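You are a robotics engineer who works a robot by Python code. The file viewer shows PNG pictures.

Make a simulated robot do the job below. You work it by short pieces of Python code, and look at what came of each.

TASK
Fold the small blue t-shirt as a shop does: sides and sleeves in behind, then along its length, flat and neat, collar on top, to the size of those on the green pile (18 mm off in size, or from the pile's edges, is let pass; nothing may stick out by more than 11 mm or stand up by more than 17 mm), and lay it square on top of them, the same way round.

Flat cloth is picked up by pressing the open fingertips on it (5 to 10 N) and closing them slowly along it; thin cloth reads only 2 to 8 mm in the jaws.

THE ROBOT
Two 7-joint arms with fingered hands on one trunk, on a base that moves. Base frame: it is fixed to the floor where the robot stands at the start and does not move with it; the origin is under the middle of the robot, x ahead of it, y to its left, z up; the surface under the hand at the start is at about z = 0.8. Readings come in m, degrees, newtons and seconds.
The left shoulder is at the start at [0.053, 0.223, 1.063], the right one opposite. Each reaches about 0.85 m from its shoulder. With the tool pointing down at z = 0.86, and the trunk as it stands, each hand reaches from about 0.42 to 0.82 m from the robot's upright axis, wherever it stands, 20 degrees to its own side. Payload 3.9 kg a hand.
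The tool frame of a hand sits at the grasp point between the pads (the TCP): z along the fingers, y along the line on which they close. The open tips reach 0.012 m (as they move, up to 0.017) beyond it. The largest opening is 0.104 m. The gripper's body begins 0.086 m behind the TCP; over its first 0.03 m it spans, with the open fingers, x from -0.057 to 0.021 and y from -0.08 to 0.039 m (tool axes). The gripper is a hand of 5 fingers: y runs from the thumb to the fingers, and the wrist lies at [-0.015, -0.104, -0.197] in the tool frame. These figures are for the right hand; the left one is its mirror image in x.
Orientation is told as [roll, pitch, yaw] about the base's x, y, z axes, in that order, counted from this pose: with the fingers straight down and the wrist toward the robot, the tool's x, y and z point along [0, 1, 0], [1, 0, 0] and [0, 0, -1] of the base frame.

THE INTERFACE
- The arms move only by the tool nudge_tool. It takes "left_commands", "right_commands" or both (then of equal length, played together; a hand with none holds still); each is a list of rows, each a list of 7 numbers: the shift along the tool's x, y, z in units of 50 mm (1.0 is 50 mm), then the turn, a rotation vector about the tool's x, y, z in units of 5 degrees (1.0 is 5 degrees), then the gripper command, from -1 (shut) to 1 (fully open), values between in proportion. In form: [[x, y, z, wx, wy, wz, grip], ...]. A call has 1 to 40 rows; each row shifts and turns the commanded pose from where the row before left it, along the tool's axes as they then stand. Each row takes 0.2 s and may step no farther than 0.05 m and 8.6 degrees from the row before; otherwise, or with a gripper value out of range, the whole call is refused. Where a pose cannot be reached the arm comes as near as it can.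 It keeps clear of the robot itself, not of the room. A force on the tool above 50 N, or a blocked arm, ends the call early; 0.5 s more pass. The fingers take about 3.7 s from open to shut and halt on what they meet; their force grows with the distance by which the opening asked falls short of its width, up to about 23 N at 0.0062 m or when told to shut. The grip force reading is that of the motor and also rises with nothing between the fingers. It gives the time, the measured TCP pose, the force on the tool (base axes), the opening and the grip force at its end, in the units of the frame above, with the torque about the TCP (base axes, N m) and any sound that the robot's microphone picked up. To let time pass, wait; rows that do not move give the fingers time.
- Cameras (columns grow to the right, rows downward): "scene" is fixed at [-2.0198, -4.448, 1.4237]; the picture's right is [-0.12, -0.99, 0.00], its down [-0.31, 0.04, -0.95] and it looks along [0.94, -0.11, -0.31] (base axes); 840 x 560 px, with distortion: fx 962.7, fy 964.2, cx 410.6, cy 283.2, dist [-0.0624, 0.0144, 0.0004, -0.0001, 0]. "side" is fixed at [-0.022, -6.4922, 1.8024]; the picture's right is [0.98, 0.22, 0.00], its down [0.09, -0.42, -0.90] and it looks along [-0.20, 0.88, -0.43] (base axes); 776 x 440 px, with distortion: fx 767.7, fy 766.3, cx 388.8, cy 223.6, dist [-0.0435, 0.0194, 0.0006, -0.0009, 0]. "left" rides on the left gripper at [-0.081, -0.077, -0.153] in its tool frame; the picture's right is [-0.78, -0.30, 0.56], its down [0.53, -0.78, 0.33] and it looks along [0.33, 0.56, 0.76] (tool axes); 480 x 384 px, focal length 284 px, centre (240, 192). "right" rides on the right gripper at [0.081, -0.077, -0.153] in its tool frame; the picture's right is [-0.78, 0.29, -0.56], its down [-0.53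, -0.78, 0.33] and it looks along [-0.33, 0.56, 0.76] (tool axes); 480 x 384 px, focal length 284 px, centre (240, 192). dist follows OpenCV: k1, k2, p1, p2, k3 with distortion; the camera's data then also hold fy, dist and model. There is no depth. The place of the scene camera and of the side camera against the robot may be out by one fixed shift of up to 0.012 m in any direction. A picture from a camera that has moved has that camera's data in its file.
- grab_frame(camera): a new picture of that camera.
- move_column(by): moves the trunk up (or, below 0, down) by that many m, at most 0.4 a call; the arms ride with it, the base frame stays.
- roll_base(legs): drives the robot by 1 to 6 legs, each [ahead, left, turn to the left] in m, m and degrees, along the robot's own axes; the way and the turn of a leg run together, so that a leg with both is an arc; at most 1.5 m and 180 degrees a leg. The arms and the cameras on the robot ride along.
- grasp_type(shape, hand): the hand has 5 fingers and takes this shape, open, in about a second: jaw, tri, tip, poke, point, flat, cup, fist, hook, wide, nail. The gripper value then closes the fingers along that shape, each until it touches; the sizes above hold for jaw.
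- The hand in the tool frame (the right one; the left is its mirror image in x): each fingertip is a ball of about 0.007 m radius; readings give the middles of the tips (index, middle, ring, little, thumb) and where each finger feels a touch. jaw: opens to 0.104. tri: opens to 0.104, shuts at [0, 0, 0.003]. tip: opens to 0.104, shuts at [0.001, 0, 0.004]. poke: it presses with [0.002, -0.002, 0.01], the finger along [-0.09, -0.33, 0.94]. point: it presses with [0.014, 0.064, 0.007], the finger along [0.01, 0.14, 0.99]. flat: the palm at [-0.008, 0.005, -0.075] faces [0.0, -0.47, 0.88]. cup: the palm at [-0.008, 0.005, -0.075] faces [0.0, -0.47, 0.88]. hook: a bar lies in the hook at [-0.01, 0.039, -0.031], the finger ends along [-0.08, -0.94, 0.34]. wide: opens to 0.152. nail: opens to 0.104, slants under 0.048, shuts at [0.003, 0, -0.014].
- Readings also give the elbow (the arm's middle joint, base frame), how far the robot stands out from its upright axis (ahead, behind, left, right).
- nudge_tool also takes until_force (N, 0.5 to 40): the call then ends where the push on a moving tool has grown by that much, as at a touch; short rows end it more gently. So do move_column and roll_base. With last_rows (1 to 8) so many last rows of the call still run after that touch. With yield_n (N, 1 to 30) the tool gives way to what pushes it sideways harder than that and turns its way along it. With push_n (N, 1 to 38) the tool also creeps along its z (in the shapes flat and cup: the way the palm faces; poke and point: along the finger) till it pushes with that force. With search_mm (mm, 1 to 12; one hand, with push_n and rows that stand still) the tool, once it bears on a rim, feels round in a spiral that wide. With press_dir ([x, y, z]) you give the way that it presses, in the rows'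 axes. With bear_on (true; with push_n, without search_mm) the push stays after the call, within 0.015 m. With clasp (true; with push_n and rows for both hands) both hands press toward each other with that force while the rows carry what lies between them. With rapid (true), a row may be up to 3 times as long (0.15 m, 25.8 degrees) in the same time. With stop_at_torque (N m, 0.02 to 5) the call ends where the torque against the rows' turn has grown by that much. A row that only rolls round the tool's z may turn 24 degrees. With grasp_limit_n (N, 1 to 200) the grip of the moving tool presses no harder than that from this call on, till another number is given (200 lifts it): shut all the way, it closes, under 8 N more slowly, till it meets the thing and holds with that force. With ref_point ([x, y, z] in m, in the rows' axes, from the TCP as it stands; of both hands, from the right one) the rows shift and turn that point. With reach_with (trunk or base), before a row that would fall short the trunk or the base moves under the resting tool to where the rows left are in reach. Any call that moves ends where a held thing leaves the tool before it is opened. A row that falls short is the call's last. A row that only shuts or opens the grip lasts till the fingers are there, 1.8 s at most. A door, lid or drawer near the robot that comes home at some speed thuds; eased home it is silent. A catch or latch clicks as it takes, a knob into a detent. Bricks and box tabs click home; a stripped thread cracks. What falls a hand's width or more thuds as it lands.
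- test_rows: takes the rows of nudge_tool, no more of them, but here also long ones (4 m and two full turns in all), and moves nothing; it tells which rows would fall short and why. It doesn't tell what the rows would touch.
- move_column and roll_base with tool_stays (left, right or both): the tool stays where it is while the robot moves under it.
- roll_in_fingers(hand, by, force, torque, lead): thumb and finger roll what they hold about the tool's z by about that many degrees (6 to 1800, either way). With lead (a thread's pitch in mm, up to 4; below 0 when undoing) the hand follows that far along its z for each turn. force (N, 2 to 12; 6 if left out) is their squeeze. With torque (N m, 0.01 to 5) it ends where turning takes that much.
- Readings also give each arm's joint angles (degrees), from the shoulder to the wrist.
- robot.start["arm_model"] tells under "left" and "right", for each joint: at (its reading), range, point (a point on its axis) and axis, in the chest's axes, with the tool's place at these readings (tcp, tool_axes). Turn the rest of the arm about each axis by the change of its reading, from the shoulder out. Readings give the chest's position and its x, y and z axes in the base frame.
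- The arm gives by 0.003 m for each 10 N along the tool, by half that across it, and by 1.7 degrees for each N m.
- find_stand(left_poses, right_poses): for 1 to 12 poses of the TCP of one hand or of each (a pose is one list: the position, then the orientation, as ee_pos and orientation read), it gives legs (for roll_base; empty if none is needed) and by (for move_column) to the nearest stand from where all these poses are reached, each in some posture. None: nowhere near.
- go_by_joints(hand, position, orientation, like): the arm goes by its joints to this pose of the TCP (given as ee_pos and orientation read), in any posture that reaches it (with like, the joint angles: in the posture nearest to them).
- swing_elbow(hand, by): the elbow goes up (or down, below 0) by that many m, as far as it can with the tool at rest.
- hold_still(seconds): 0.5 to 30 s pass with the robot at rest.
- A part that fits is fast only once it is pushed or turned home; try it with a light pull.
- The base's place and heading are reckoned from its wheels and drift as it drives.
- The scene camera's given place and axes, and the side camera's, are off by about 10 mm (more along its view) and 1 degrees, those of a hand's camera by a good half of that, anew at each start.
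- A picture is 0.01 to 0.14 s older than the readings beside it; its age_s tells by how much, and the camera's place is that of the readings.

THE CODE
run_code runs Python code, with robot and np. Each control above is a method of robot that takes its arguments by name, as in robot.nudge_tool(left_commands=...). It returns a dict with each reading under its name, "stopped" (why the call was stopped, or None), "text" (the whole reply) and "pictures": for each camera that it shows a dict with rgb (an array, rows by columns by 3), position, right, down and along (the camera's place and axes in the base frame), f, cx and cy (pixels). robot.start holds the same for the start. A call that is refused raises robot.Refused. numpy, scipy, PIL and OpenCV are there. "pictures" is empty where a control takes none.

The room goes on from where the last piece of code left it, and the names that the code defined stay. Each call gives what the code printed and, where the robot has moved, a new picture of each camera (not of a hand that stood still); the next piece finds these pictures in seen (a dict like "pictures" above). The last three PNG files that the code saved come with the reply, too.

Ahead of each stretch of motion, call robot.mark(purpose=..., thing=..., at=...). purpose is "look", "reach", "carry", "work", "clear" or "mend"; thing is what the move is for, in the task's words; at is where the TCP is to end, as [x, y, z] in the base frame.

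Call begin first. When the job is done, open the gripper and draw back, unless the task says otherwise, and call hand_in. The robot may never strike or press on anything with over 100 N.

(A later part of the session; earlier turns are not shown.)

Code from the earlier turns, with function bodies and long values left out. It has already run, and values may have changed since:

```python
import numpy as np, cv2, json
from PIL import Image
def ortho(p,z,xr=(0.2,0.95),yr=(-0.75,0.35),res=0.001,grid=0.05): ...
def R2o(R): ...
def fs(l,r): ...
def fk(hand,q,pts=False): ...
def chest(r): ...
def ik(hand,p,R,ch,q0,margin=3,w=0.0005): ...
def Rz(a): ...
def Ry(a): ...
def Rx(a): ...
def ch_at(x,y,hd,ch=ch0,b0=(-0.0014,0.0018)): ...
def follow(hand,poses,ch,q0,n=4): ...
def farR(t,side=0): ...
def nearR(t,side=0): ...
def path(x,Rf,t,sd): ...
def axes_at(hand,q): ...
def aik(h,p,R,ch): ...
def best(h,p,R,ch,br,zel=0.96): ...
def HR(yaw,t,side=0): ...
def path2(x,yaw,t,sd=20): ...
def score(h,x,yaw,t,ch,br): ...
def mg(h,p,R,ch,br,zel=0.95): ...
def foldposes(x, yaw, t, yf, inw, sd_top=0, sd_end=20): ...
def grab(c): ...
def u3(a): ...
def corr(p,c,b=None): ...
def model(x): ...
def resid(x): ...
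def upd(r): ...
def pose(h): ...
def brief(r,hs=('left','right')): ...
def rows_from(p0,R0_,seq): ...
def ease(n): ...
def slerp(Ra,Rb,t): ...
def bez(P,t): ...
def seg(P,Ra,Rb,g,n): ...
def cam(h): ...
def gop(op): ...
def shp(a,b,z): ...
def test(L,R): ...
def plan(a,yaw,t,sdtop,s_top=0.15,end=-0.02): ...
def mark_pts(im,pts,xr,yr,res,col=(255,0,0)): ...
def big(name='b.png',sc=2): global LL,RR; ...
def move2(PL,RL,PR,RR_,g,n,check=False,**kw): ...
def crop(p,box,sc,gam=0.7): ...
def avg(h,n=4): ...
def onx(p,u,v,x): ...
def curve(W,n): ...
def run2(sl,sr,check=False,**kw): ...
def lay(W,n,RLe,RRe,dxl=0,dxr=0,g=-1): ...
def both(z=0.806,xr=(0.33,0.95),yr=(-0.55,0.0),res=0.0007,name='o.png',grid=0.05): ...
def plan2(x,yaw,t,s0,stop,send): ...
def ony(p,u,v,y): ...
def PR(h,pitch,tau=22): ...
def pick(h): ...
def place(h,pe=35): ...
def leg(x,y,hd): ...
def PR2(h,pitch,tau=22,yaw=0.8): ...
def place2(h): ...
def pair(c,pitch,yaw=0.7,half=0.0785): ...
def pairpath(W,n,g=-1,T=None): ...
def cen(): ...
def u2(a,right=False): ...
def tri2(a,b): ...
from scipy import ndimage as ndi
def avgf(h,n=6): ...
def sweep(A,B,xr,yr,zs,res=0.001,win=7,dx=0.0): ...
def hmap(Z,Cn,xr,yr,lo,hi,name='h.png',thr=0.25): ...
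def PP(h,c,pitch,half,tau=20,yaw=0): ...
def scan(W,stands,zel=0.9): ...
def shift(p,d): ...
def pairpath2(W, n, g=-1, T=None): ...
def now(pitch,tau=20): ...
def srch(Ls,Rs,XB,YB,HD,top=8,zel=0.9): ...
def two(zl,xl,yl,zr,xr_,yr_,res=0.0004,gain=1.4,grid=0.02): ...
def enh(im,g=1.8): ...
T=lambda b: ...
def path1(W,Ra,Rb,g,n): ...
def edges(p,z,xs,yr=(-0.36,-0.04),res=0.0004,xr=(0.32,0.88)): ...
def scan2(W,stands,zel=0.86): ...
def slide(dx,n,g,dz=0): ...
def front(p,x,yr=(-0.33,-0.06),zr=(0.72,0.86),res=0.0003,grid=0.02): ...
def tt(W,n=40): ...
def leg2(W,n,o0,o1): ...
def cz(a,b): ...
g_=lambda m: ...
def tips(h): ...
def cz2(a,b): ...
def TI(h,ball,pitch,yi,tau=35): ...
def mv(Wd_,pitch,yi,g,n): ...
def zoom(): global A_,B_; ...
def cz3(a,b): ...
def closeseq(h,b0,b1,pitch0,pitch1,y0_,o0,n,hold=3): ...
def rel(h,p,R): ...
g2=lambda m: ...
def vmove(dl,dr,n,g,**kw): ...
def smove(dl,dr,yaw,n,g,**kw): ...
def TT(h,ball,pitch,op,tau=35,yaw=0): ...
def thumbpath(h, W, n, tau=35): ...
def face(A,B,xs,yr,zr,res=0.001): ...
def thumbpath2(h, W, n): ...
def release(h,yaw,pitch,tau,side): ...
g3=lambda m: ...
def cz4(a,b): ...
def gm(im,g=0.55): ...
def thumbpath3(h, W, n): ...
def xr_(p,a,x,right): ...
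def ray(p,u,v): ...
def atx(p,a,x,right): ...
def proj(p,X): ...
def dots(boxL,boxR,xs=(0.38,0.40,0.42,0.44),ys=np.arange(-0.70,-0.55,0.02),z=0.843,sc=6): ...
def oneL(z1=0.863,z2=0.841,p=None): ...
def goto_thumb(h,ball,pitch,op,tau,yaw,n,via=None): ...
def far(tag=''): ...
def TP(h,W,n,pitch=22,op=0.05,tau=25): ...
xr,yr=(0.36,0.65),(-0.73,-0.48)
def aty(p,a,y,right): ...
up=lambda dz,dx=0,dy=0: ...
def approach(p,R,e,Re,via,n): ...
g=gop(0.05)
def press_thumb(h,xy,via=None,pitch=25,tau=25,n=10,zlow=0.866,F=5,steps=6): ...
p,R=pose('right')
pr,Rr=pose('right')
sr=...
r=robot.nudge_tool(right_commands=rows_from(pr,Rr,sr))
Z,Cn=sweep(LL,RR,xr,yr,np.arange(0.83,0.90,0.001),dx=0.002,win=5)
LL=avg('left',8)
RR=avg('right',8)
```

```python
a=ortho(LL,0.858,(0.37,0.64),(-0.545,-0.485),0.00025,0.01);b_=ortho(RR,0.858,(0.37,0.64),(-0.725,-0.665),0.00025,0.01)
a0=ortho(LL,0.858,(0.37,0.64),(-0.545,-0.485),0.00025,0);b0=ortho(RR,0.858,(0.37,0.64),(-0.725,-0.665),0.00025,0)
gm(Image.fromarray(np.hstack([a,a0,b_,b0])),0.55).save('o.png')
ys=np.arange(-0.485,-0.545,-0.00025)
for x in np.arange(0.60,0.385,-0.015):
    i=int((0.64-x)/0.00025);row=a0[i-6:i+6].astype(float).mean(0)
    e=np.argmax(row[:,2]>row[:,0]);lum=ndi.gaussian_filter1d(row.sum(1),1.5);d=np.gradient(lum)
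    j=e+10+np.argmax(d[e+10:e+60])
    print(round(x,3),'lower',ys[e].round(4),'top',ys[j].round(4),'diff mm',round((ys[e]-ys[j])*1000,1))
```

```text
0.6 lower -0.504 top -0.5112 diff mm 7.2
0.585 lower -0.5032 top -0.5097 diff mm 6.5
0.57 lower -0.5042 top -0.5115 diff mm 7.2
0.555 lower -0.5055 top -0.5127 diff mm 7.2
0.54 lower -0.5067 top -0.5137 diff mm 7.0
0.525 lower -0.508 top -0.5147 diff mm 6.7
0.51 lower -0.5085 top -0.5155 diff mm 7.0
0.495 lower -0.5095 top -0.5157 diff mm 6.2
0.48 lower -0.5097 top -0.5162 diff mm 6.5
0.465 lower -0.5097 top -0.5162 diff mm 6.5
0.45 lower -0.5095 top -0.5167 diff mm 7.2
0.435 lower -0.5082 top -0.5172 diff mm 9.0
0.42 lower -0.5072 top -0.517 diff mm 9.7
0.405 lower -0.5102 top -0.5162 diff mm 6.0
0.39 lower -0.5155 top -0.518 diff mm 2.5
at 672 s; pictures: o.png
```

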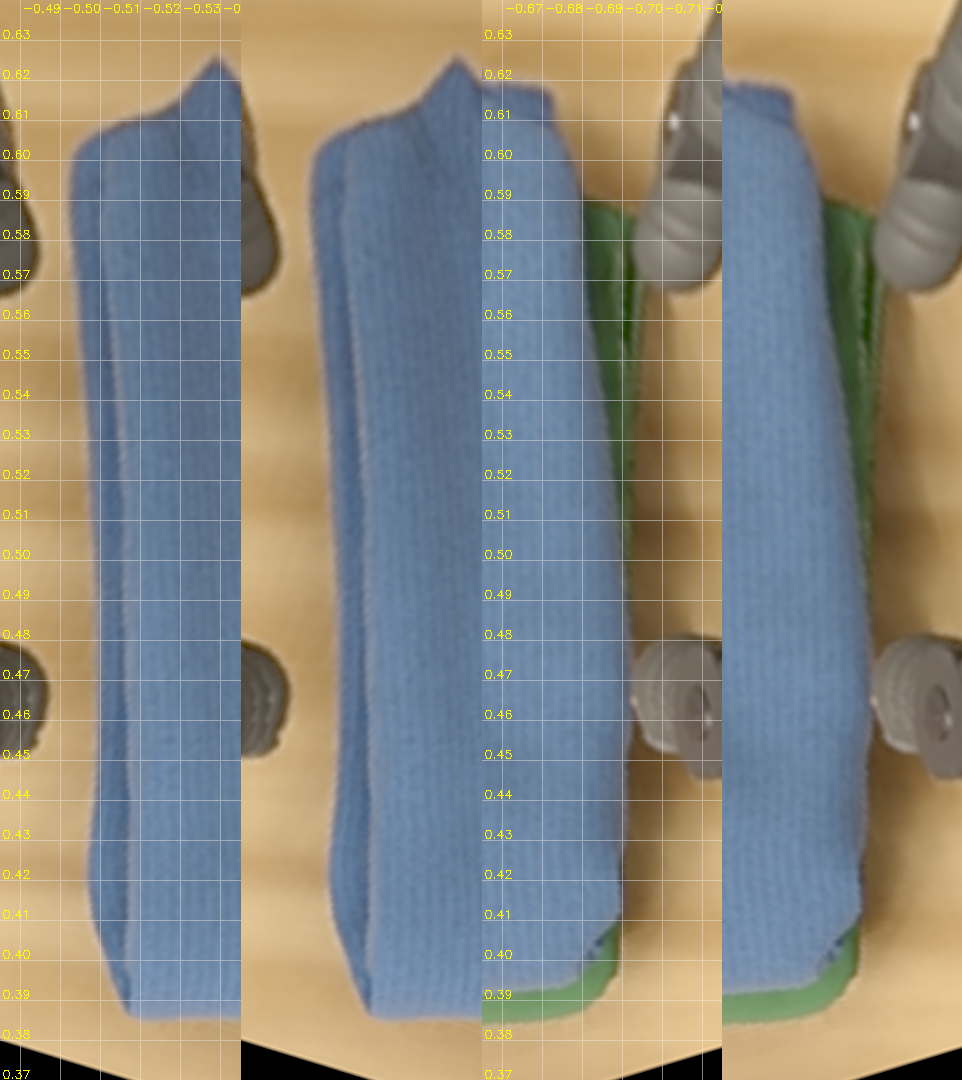

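```python
g=gop(0.05)
br=np.array([0.592,-0.668,0.8575]);pr,Rr=pose('right');er,Rer=TT('right',br,22,0.05,25,0)
sr=approach(pr,Rr,er,Rer,er+[-0.04,-0.012,0.06],11)
sr+=[(er+np.array([0.009,0.0,-0.001])*t,Rer,g) for t in ease(7)]
robot.mark(purpose='work',thing='top half of the blue t-shirt',at=[float(v) for v in sr[-1][0]])
t=test(None,sr);print(t)
if 'every row' in t:
    r=robot.nudge_tool(right_commands=rows_from(pr,Rr,sr));brief(r);print(tips('right'));big();LL=avg('left',4)
    two(0.862,(0.35,0.67),(-0.75,-0.46),0.858,(0.52,0.67),(-0.75,-0.5))
```

```text
every row is in reach
t 676.6 stopped None
  left [0.4705, -0.4898, 1.0088] [-24.8, 4.0, 0.1] F [0.5, -0.5, -1.0] op 0.0496 gf 0.0 q [97.7, 31.7, -64.4, 76.9, 74.9, -74.9, 52.1] el [0.16, -0.218, 1.069]
  right [0.6299, -0.6695, 0.8705] [24.8, -21.8, 0.1] F [-1.6, -0.3, -0.9] op 0.05 gf 0.1 q [77.1, 9.6, -44.3, 43.5, 46.3, -36.2, 24.1] el [0.181, -0.862, 0.958]
  | right joints allow a turn about the tool's z of: [50.0, -10.0]
[array([ 0.6612, -0.668 ,  0.8791]), array([ 0.6003, -0.6678,  0.8557])]
at 677 s; pictures: scene, right, side, b.png, o.png
```

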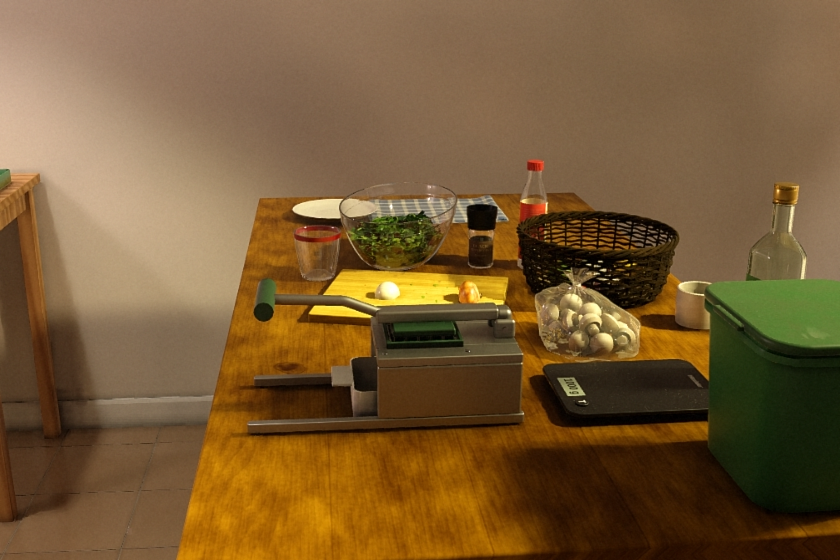

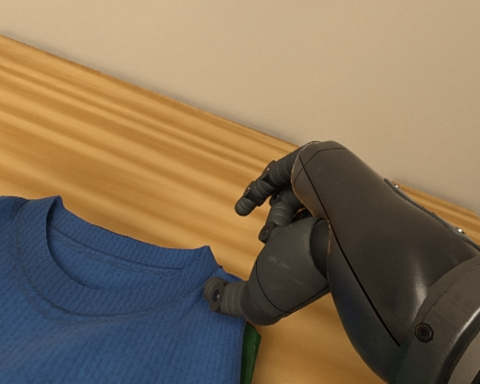

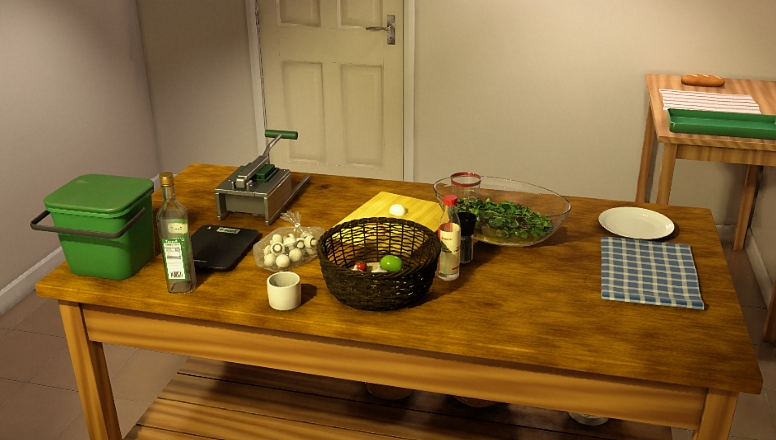

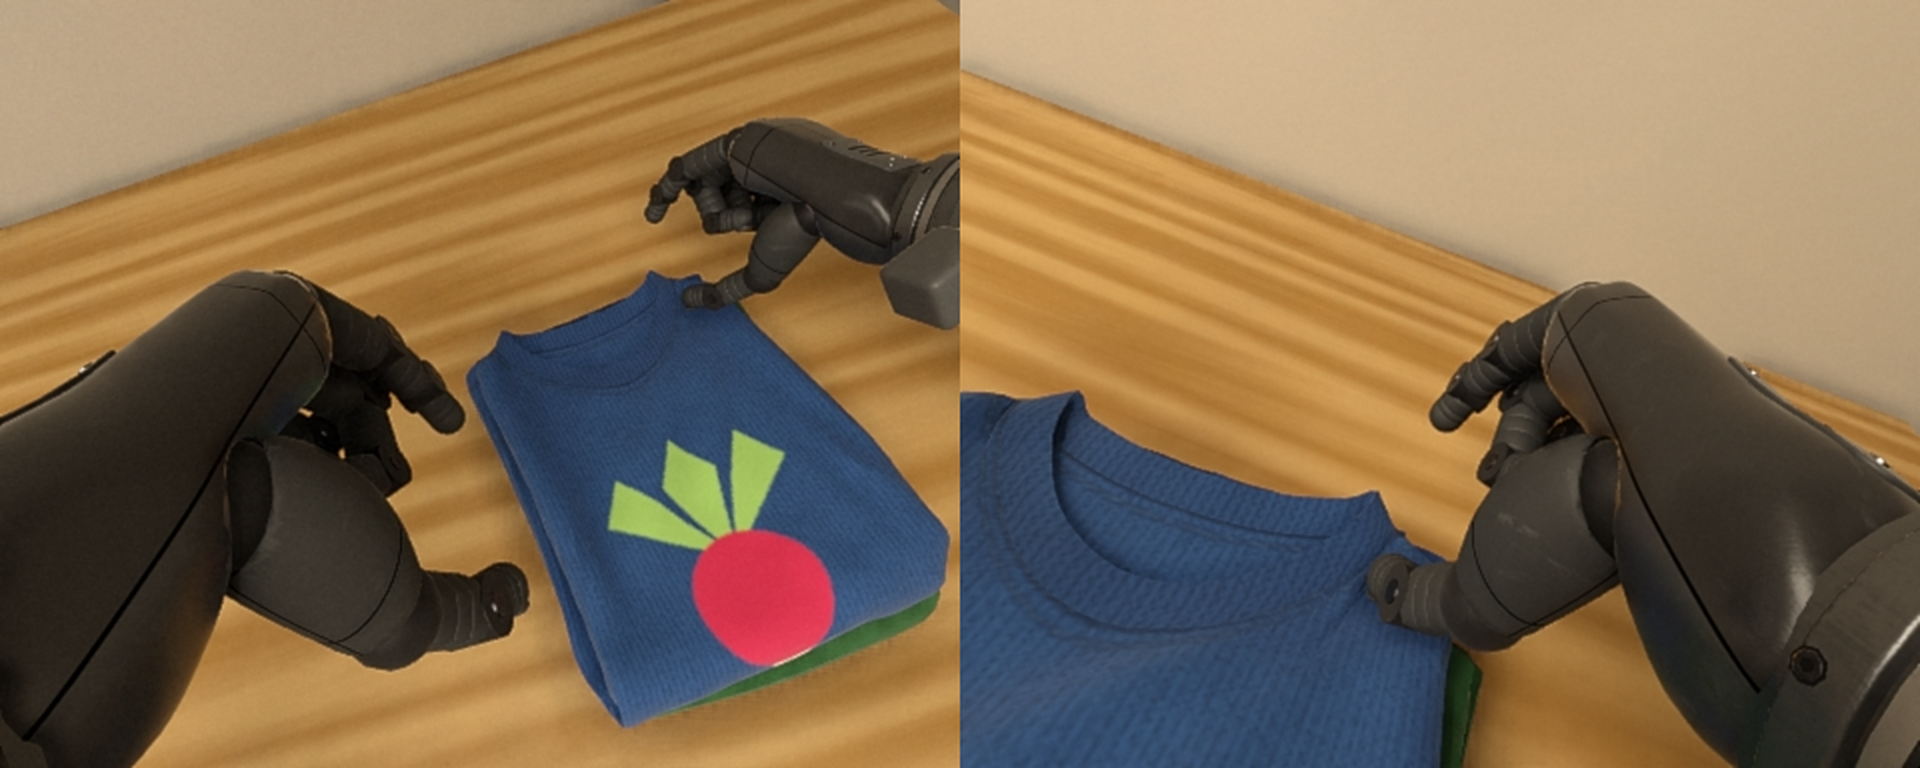

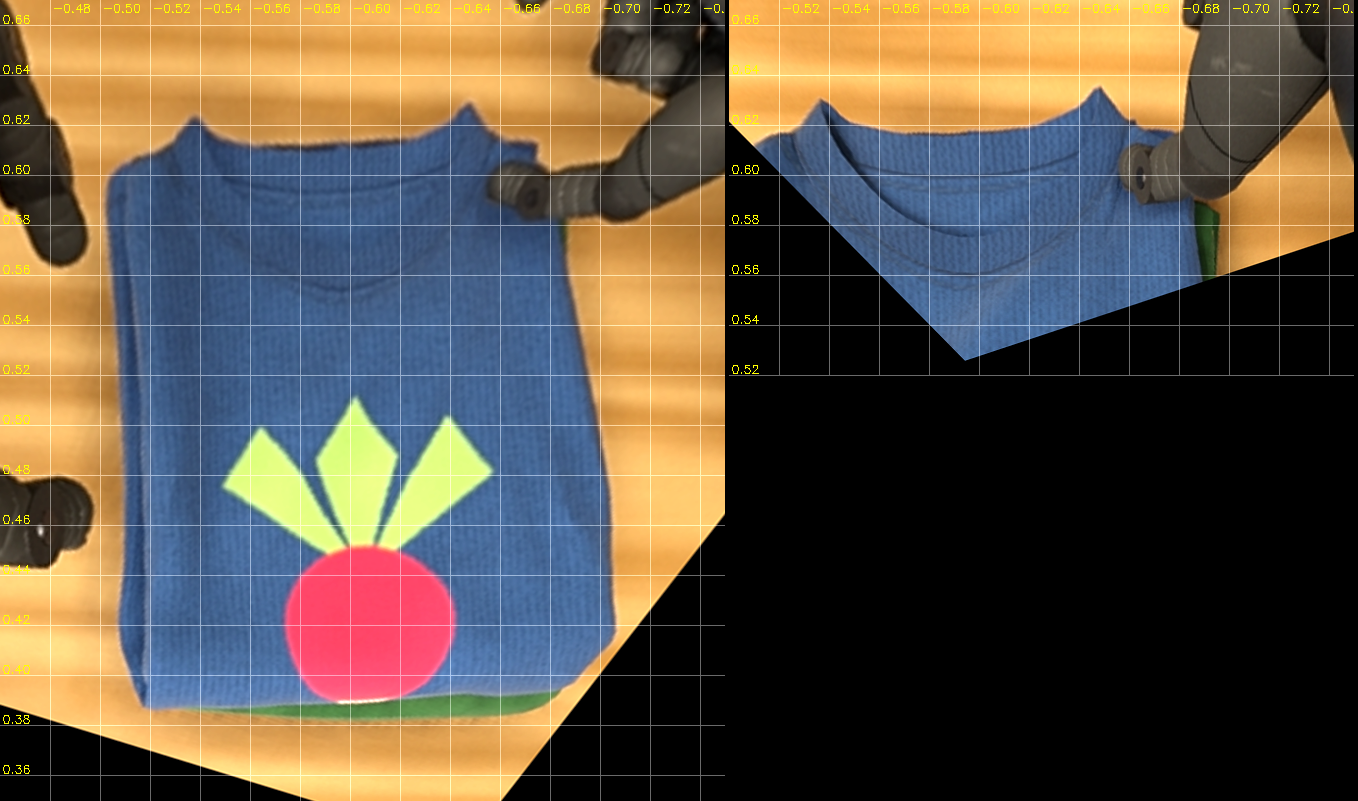

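```python
pr,Rr=pose('right')
e=pr+np.array([0.004,0,0.0003])
sr=[(pr+(e-pr)*t,Rr,g) for t in ease(4)]+[(e,Rr,g)]
sr+=[(e+[0,0,dz],Rr,g) for dz in (0.003,0.009,0.018)]
sr+=path1([e+[0,0,0.018],[0.615,-0.678,0.925],[0.56,-0.70,0.97],[0.47,-0.72,1.01]],Rr,PR('right',-4,25),g,12)
robot.mark(purpose='clear',thing='blue t-shirt',at=[0.47,-0.72,1.01])
r=robot.nudge_tool(right_commands=rows_from(pr,Rr,sr));brief(r);big();LL=avg('left',6);RR=avg('right',6)
two(0.862,(0.35,0.67),(-0.75,-0.46),0.862,(0.35,0.67),(-0.75,-0.46))
Z,Cn=sweep(LL,RR,xr,yr,np.arange(0.83,0.90,0.001),dx=0.002,win=5);hmap(Z,Cn,xr,yr,0.84,0.89)
```

```text
t 681.3 stopped None
  left [0.4703, -0.4902, 1.009] [-24.8, 4.0, 0.2] F [0.6, -0.7, -0.8] op 0.0496 gf 0.1 q [97.6, 31.7, -64.4, 76.9, 74.9, -74.8, 52.0] el [0.16, -0.218, 1.069]
  right [0.4701, -0.7211, 1.0101] [24.9, 4.0, -0.2] F [0.0, -1.1, -1.6] op 0.0502 gf 0.0 q [85.3, 25.3, -40.0, 77.2, 59.5, -88.2, 45.2] el [0.17, -0.949, 1.011]
  | right joints allow a turn about the tool's z of: [90.0, -90.0]
at 681 s; pictures: scene, right, side, b.png, o.png, h.png
```

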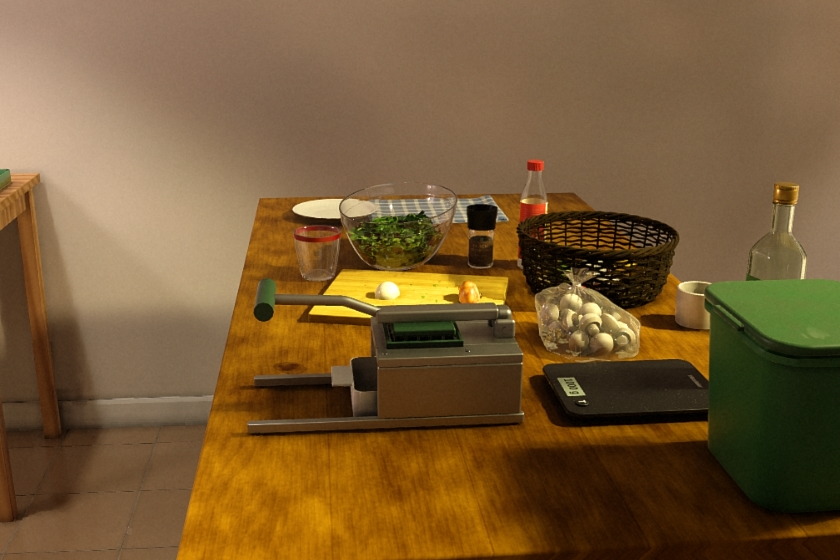

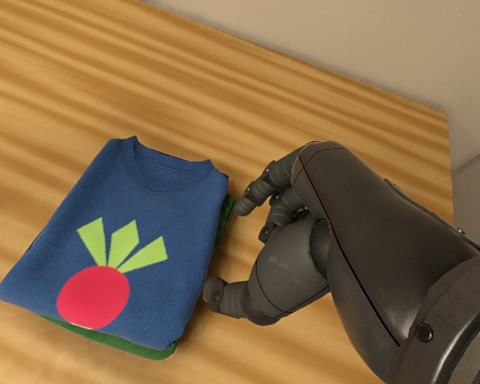

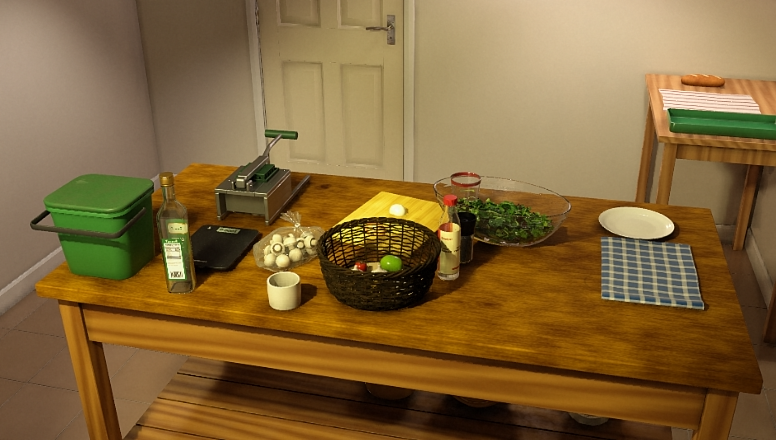

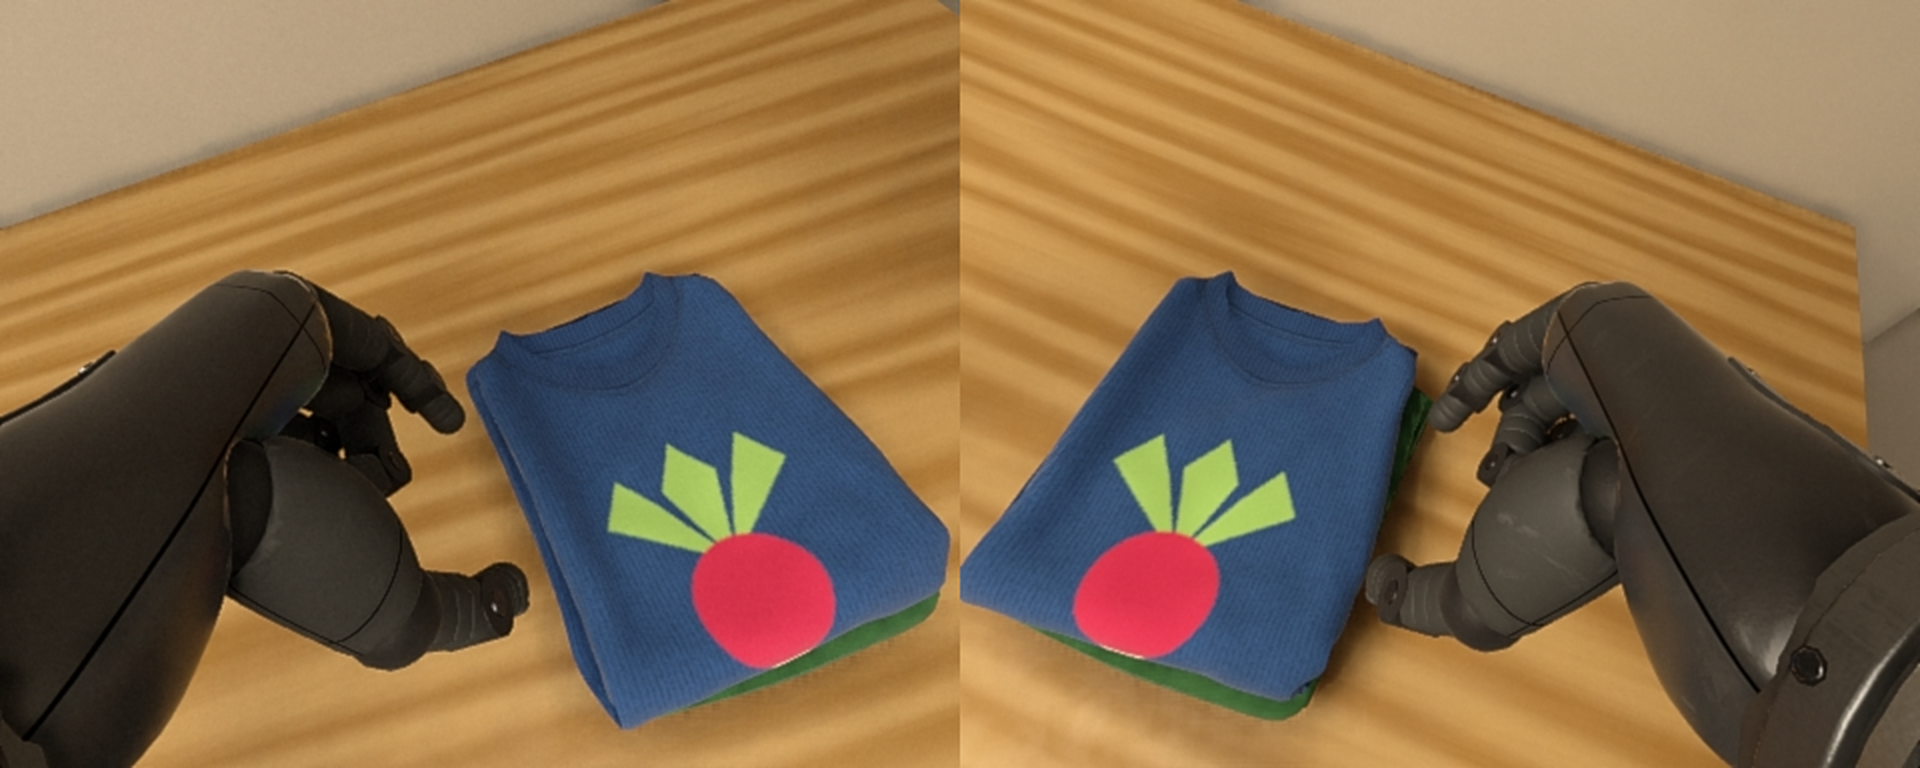

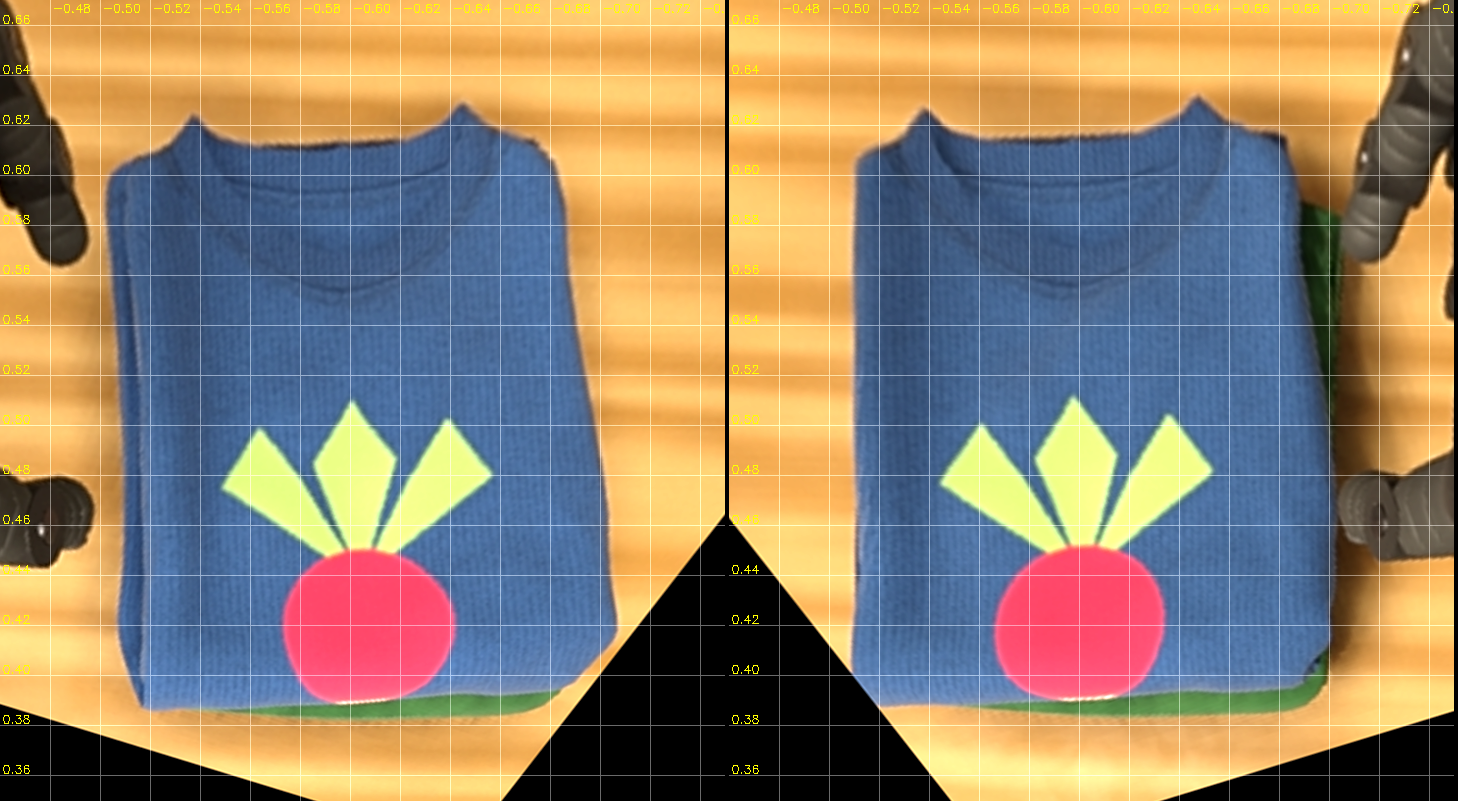

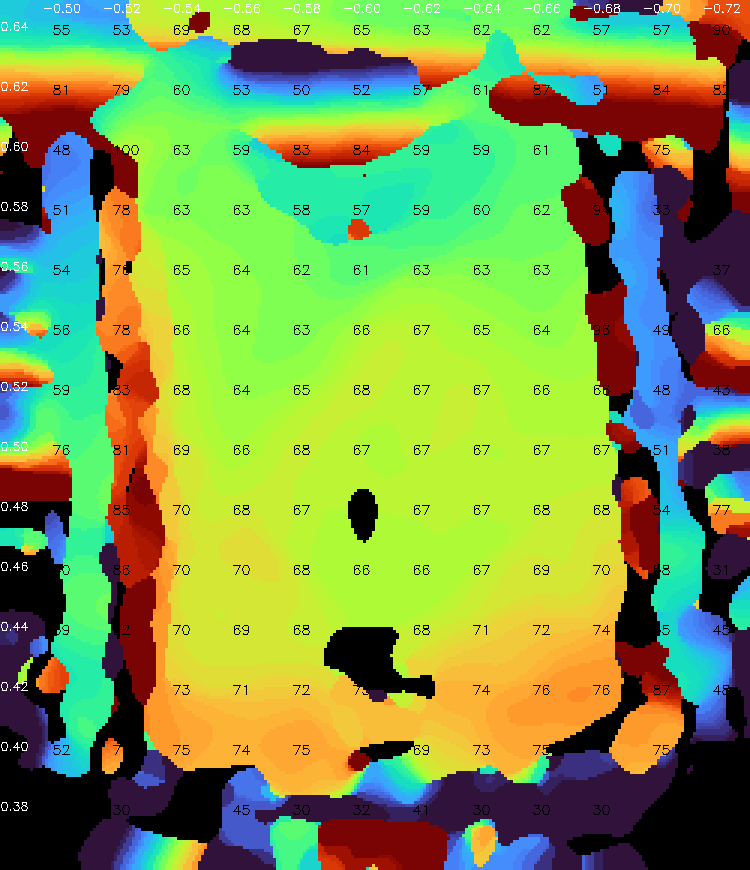

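```python
pl,Rl=pose('left');pr,Rr=pose('right')
sl=path1([pl,[0.40,-0.45,1.04]],Rl,PR('left',4,25),1,9);sr=path1([pr,[0.40,-0.76,1.04]],Rr,PR('right',4,25),1,9)
robot.mark(purpose='clear',thing='blue t-shirt',at=[0.40,-0.76,1.04])
r=run2(sl,sr);big();LL=avg('left',5);RR=avg('right',5)
two(0.862,(0.35,0.67),(-0.75,-0.46),0.862,(0.35,0.67),(-0.75,-0.46))
```

```text
t 683.7 stopped None
  left [0.4002, -0.4497, 1.0403] [-25.2, -3.8, 0.0] F [0.4, -0.3, -0.8] op 0.0982 gf 0.1 q [95.8, 46.7, -59.7, 100.4, 73.7, -75.0, 59.3] el [0.109, -0.149, 1.063]
  right [0.3996, -0.7592, 1.0397] [24.9, -3.7, -0.1] F [0.1, -0.6, -1.5] op 0.0975 gf 0.0 q [80.3, 37.9, -34.9, 100.4, 62.8, -90.3, 51.9] el [0.13, -1.013, 0.997]
  | left joints allow a turn about the tool's z of: [130.0, -130.0]
  | right joints allow a turn about the tool's z of: [130.0, -120.0]
at 690 s; pictures: scene, right, left, side, b.png, o.png
```

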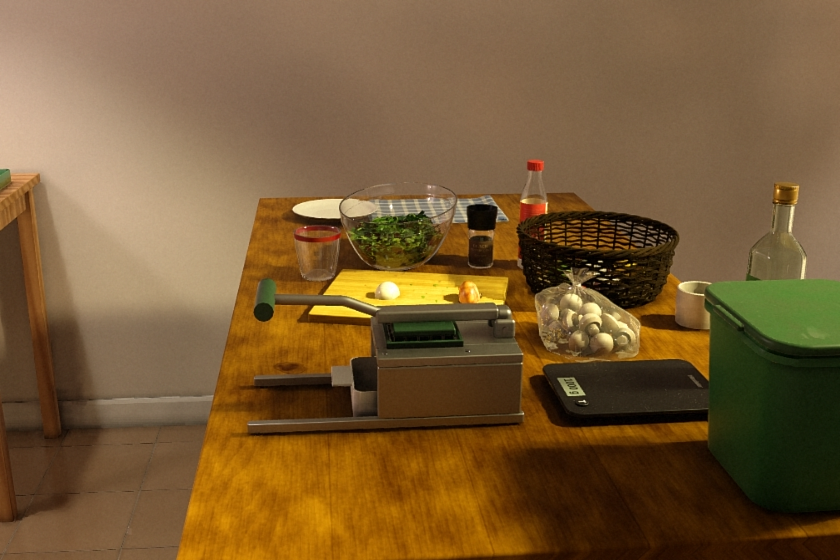

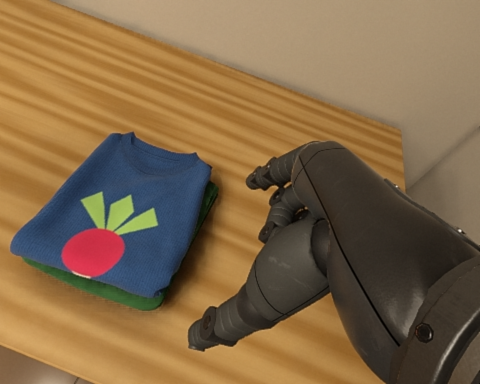

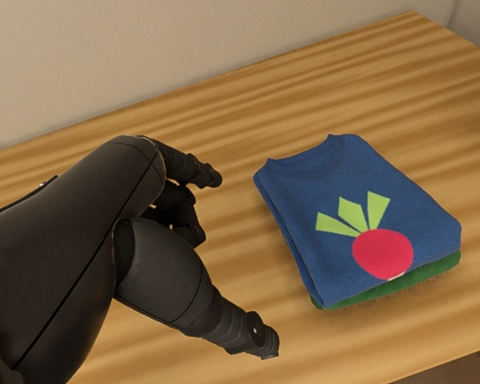

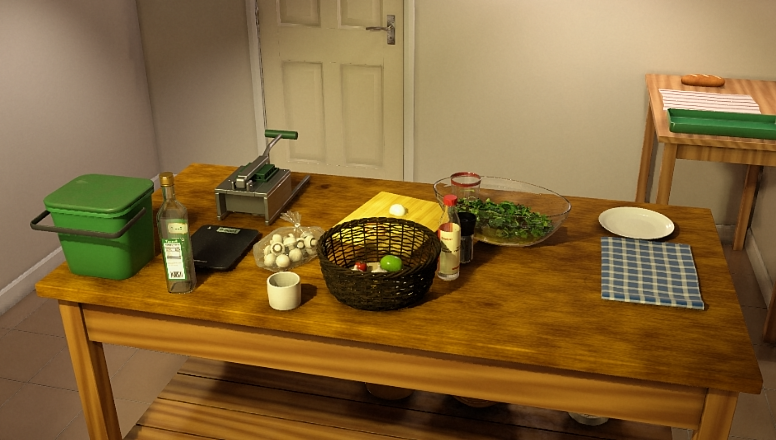

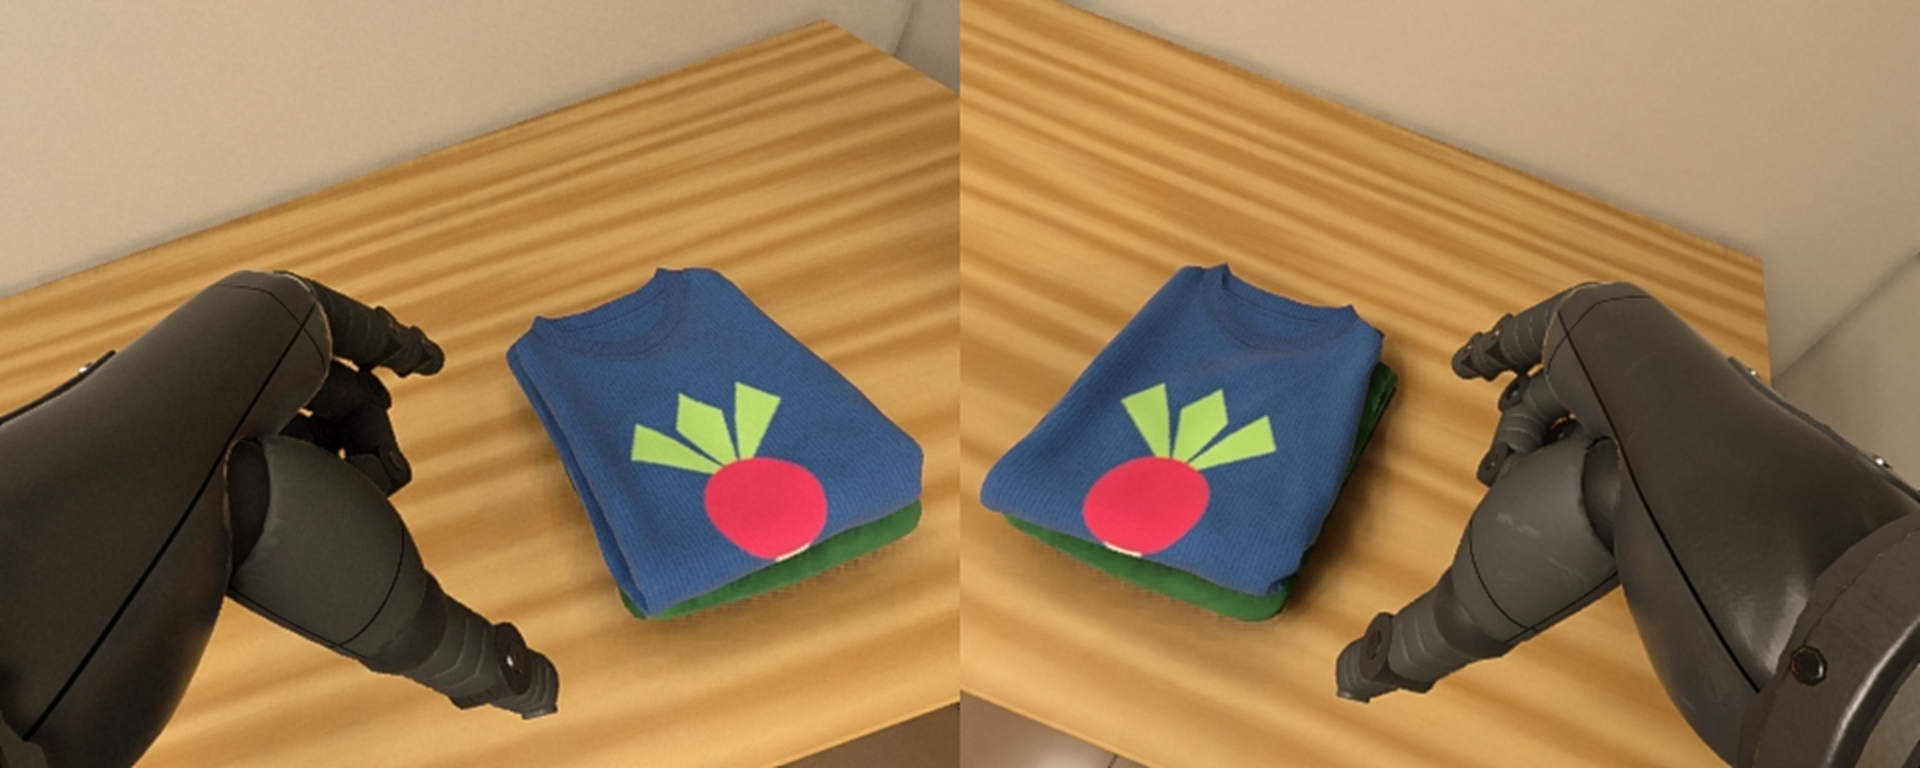

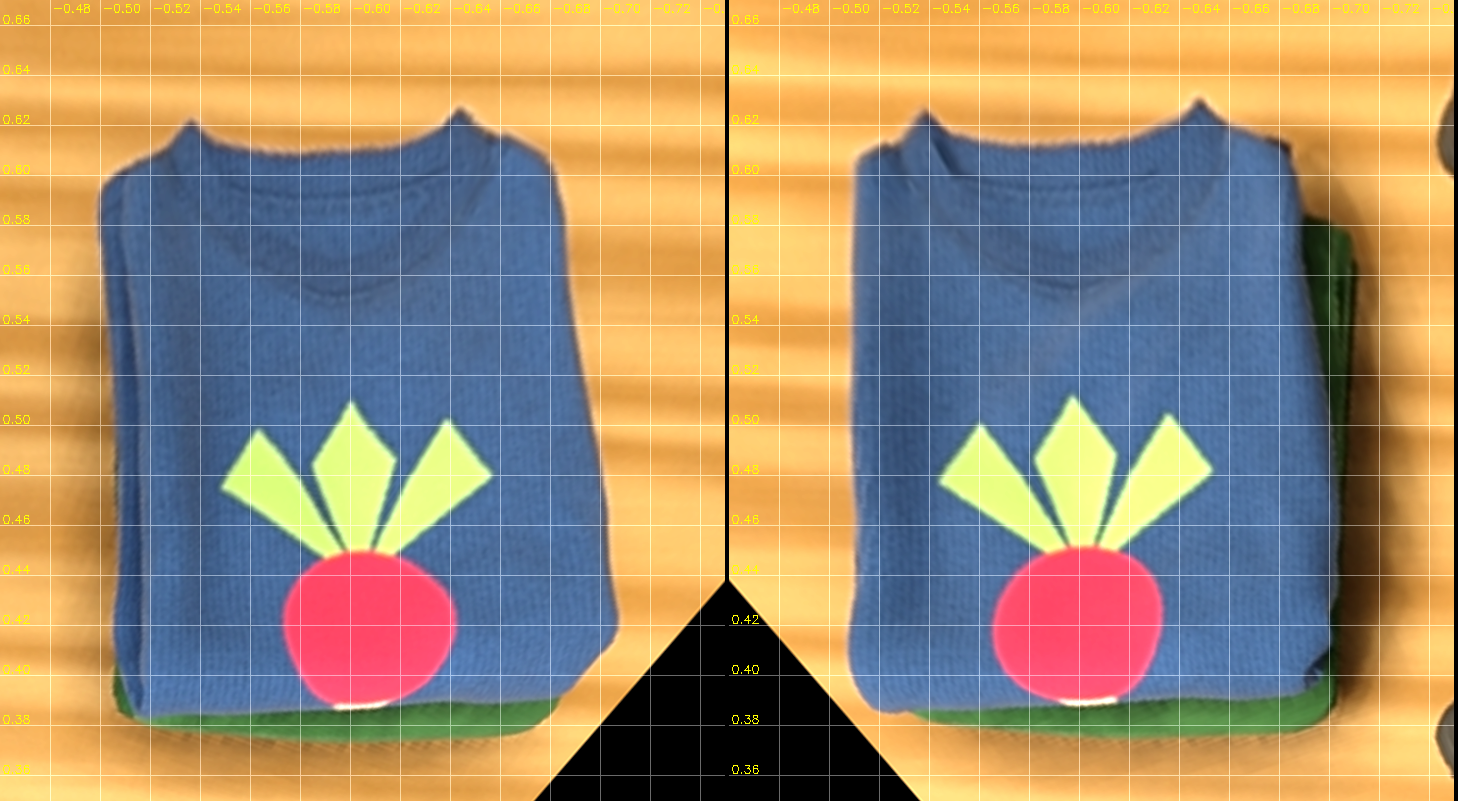

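Request:
hand_in()

```text
Handed in.
```

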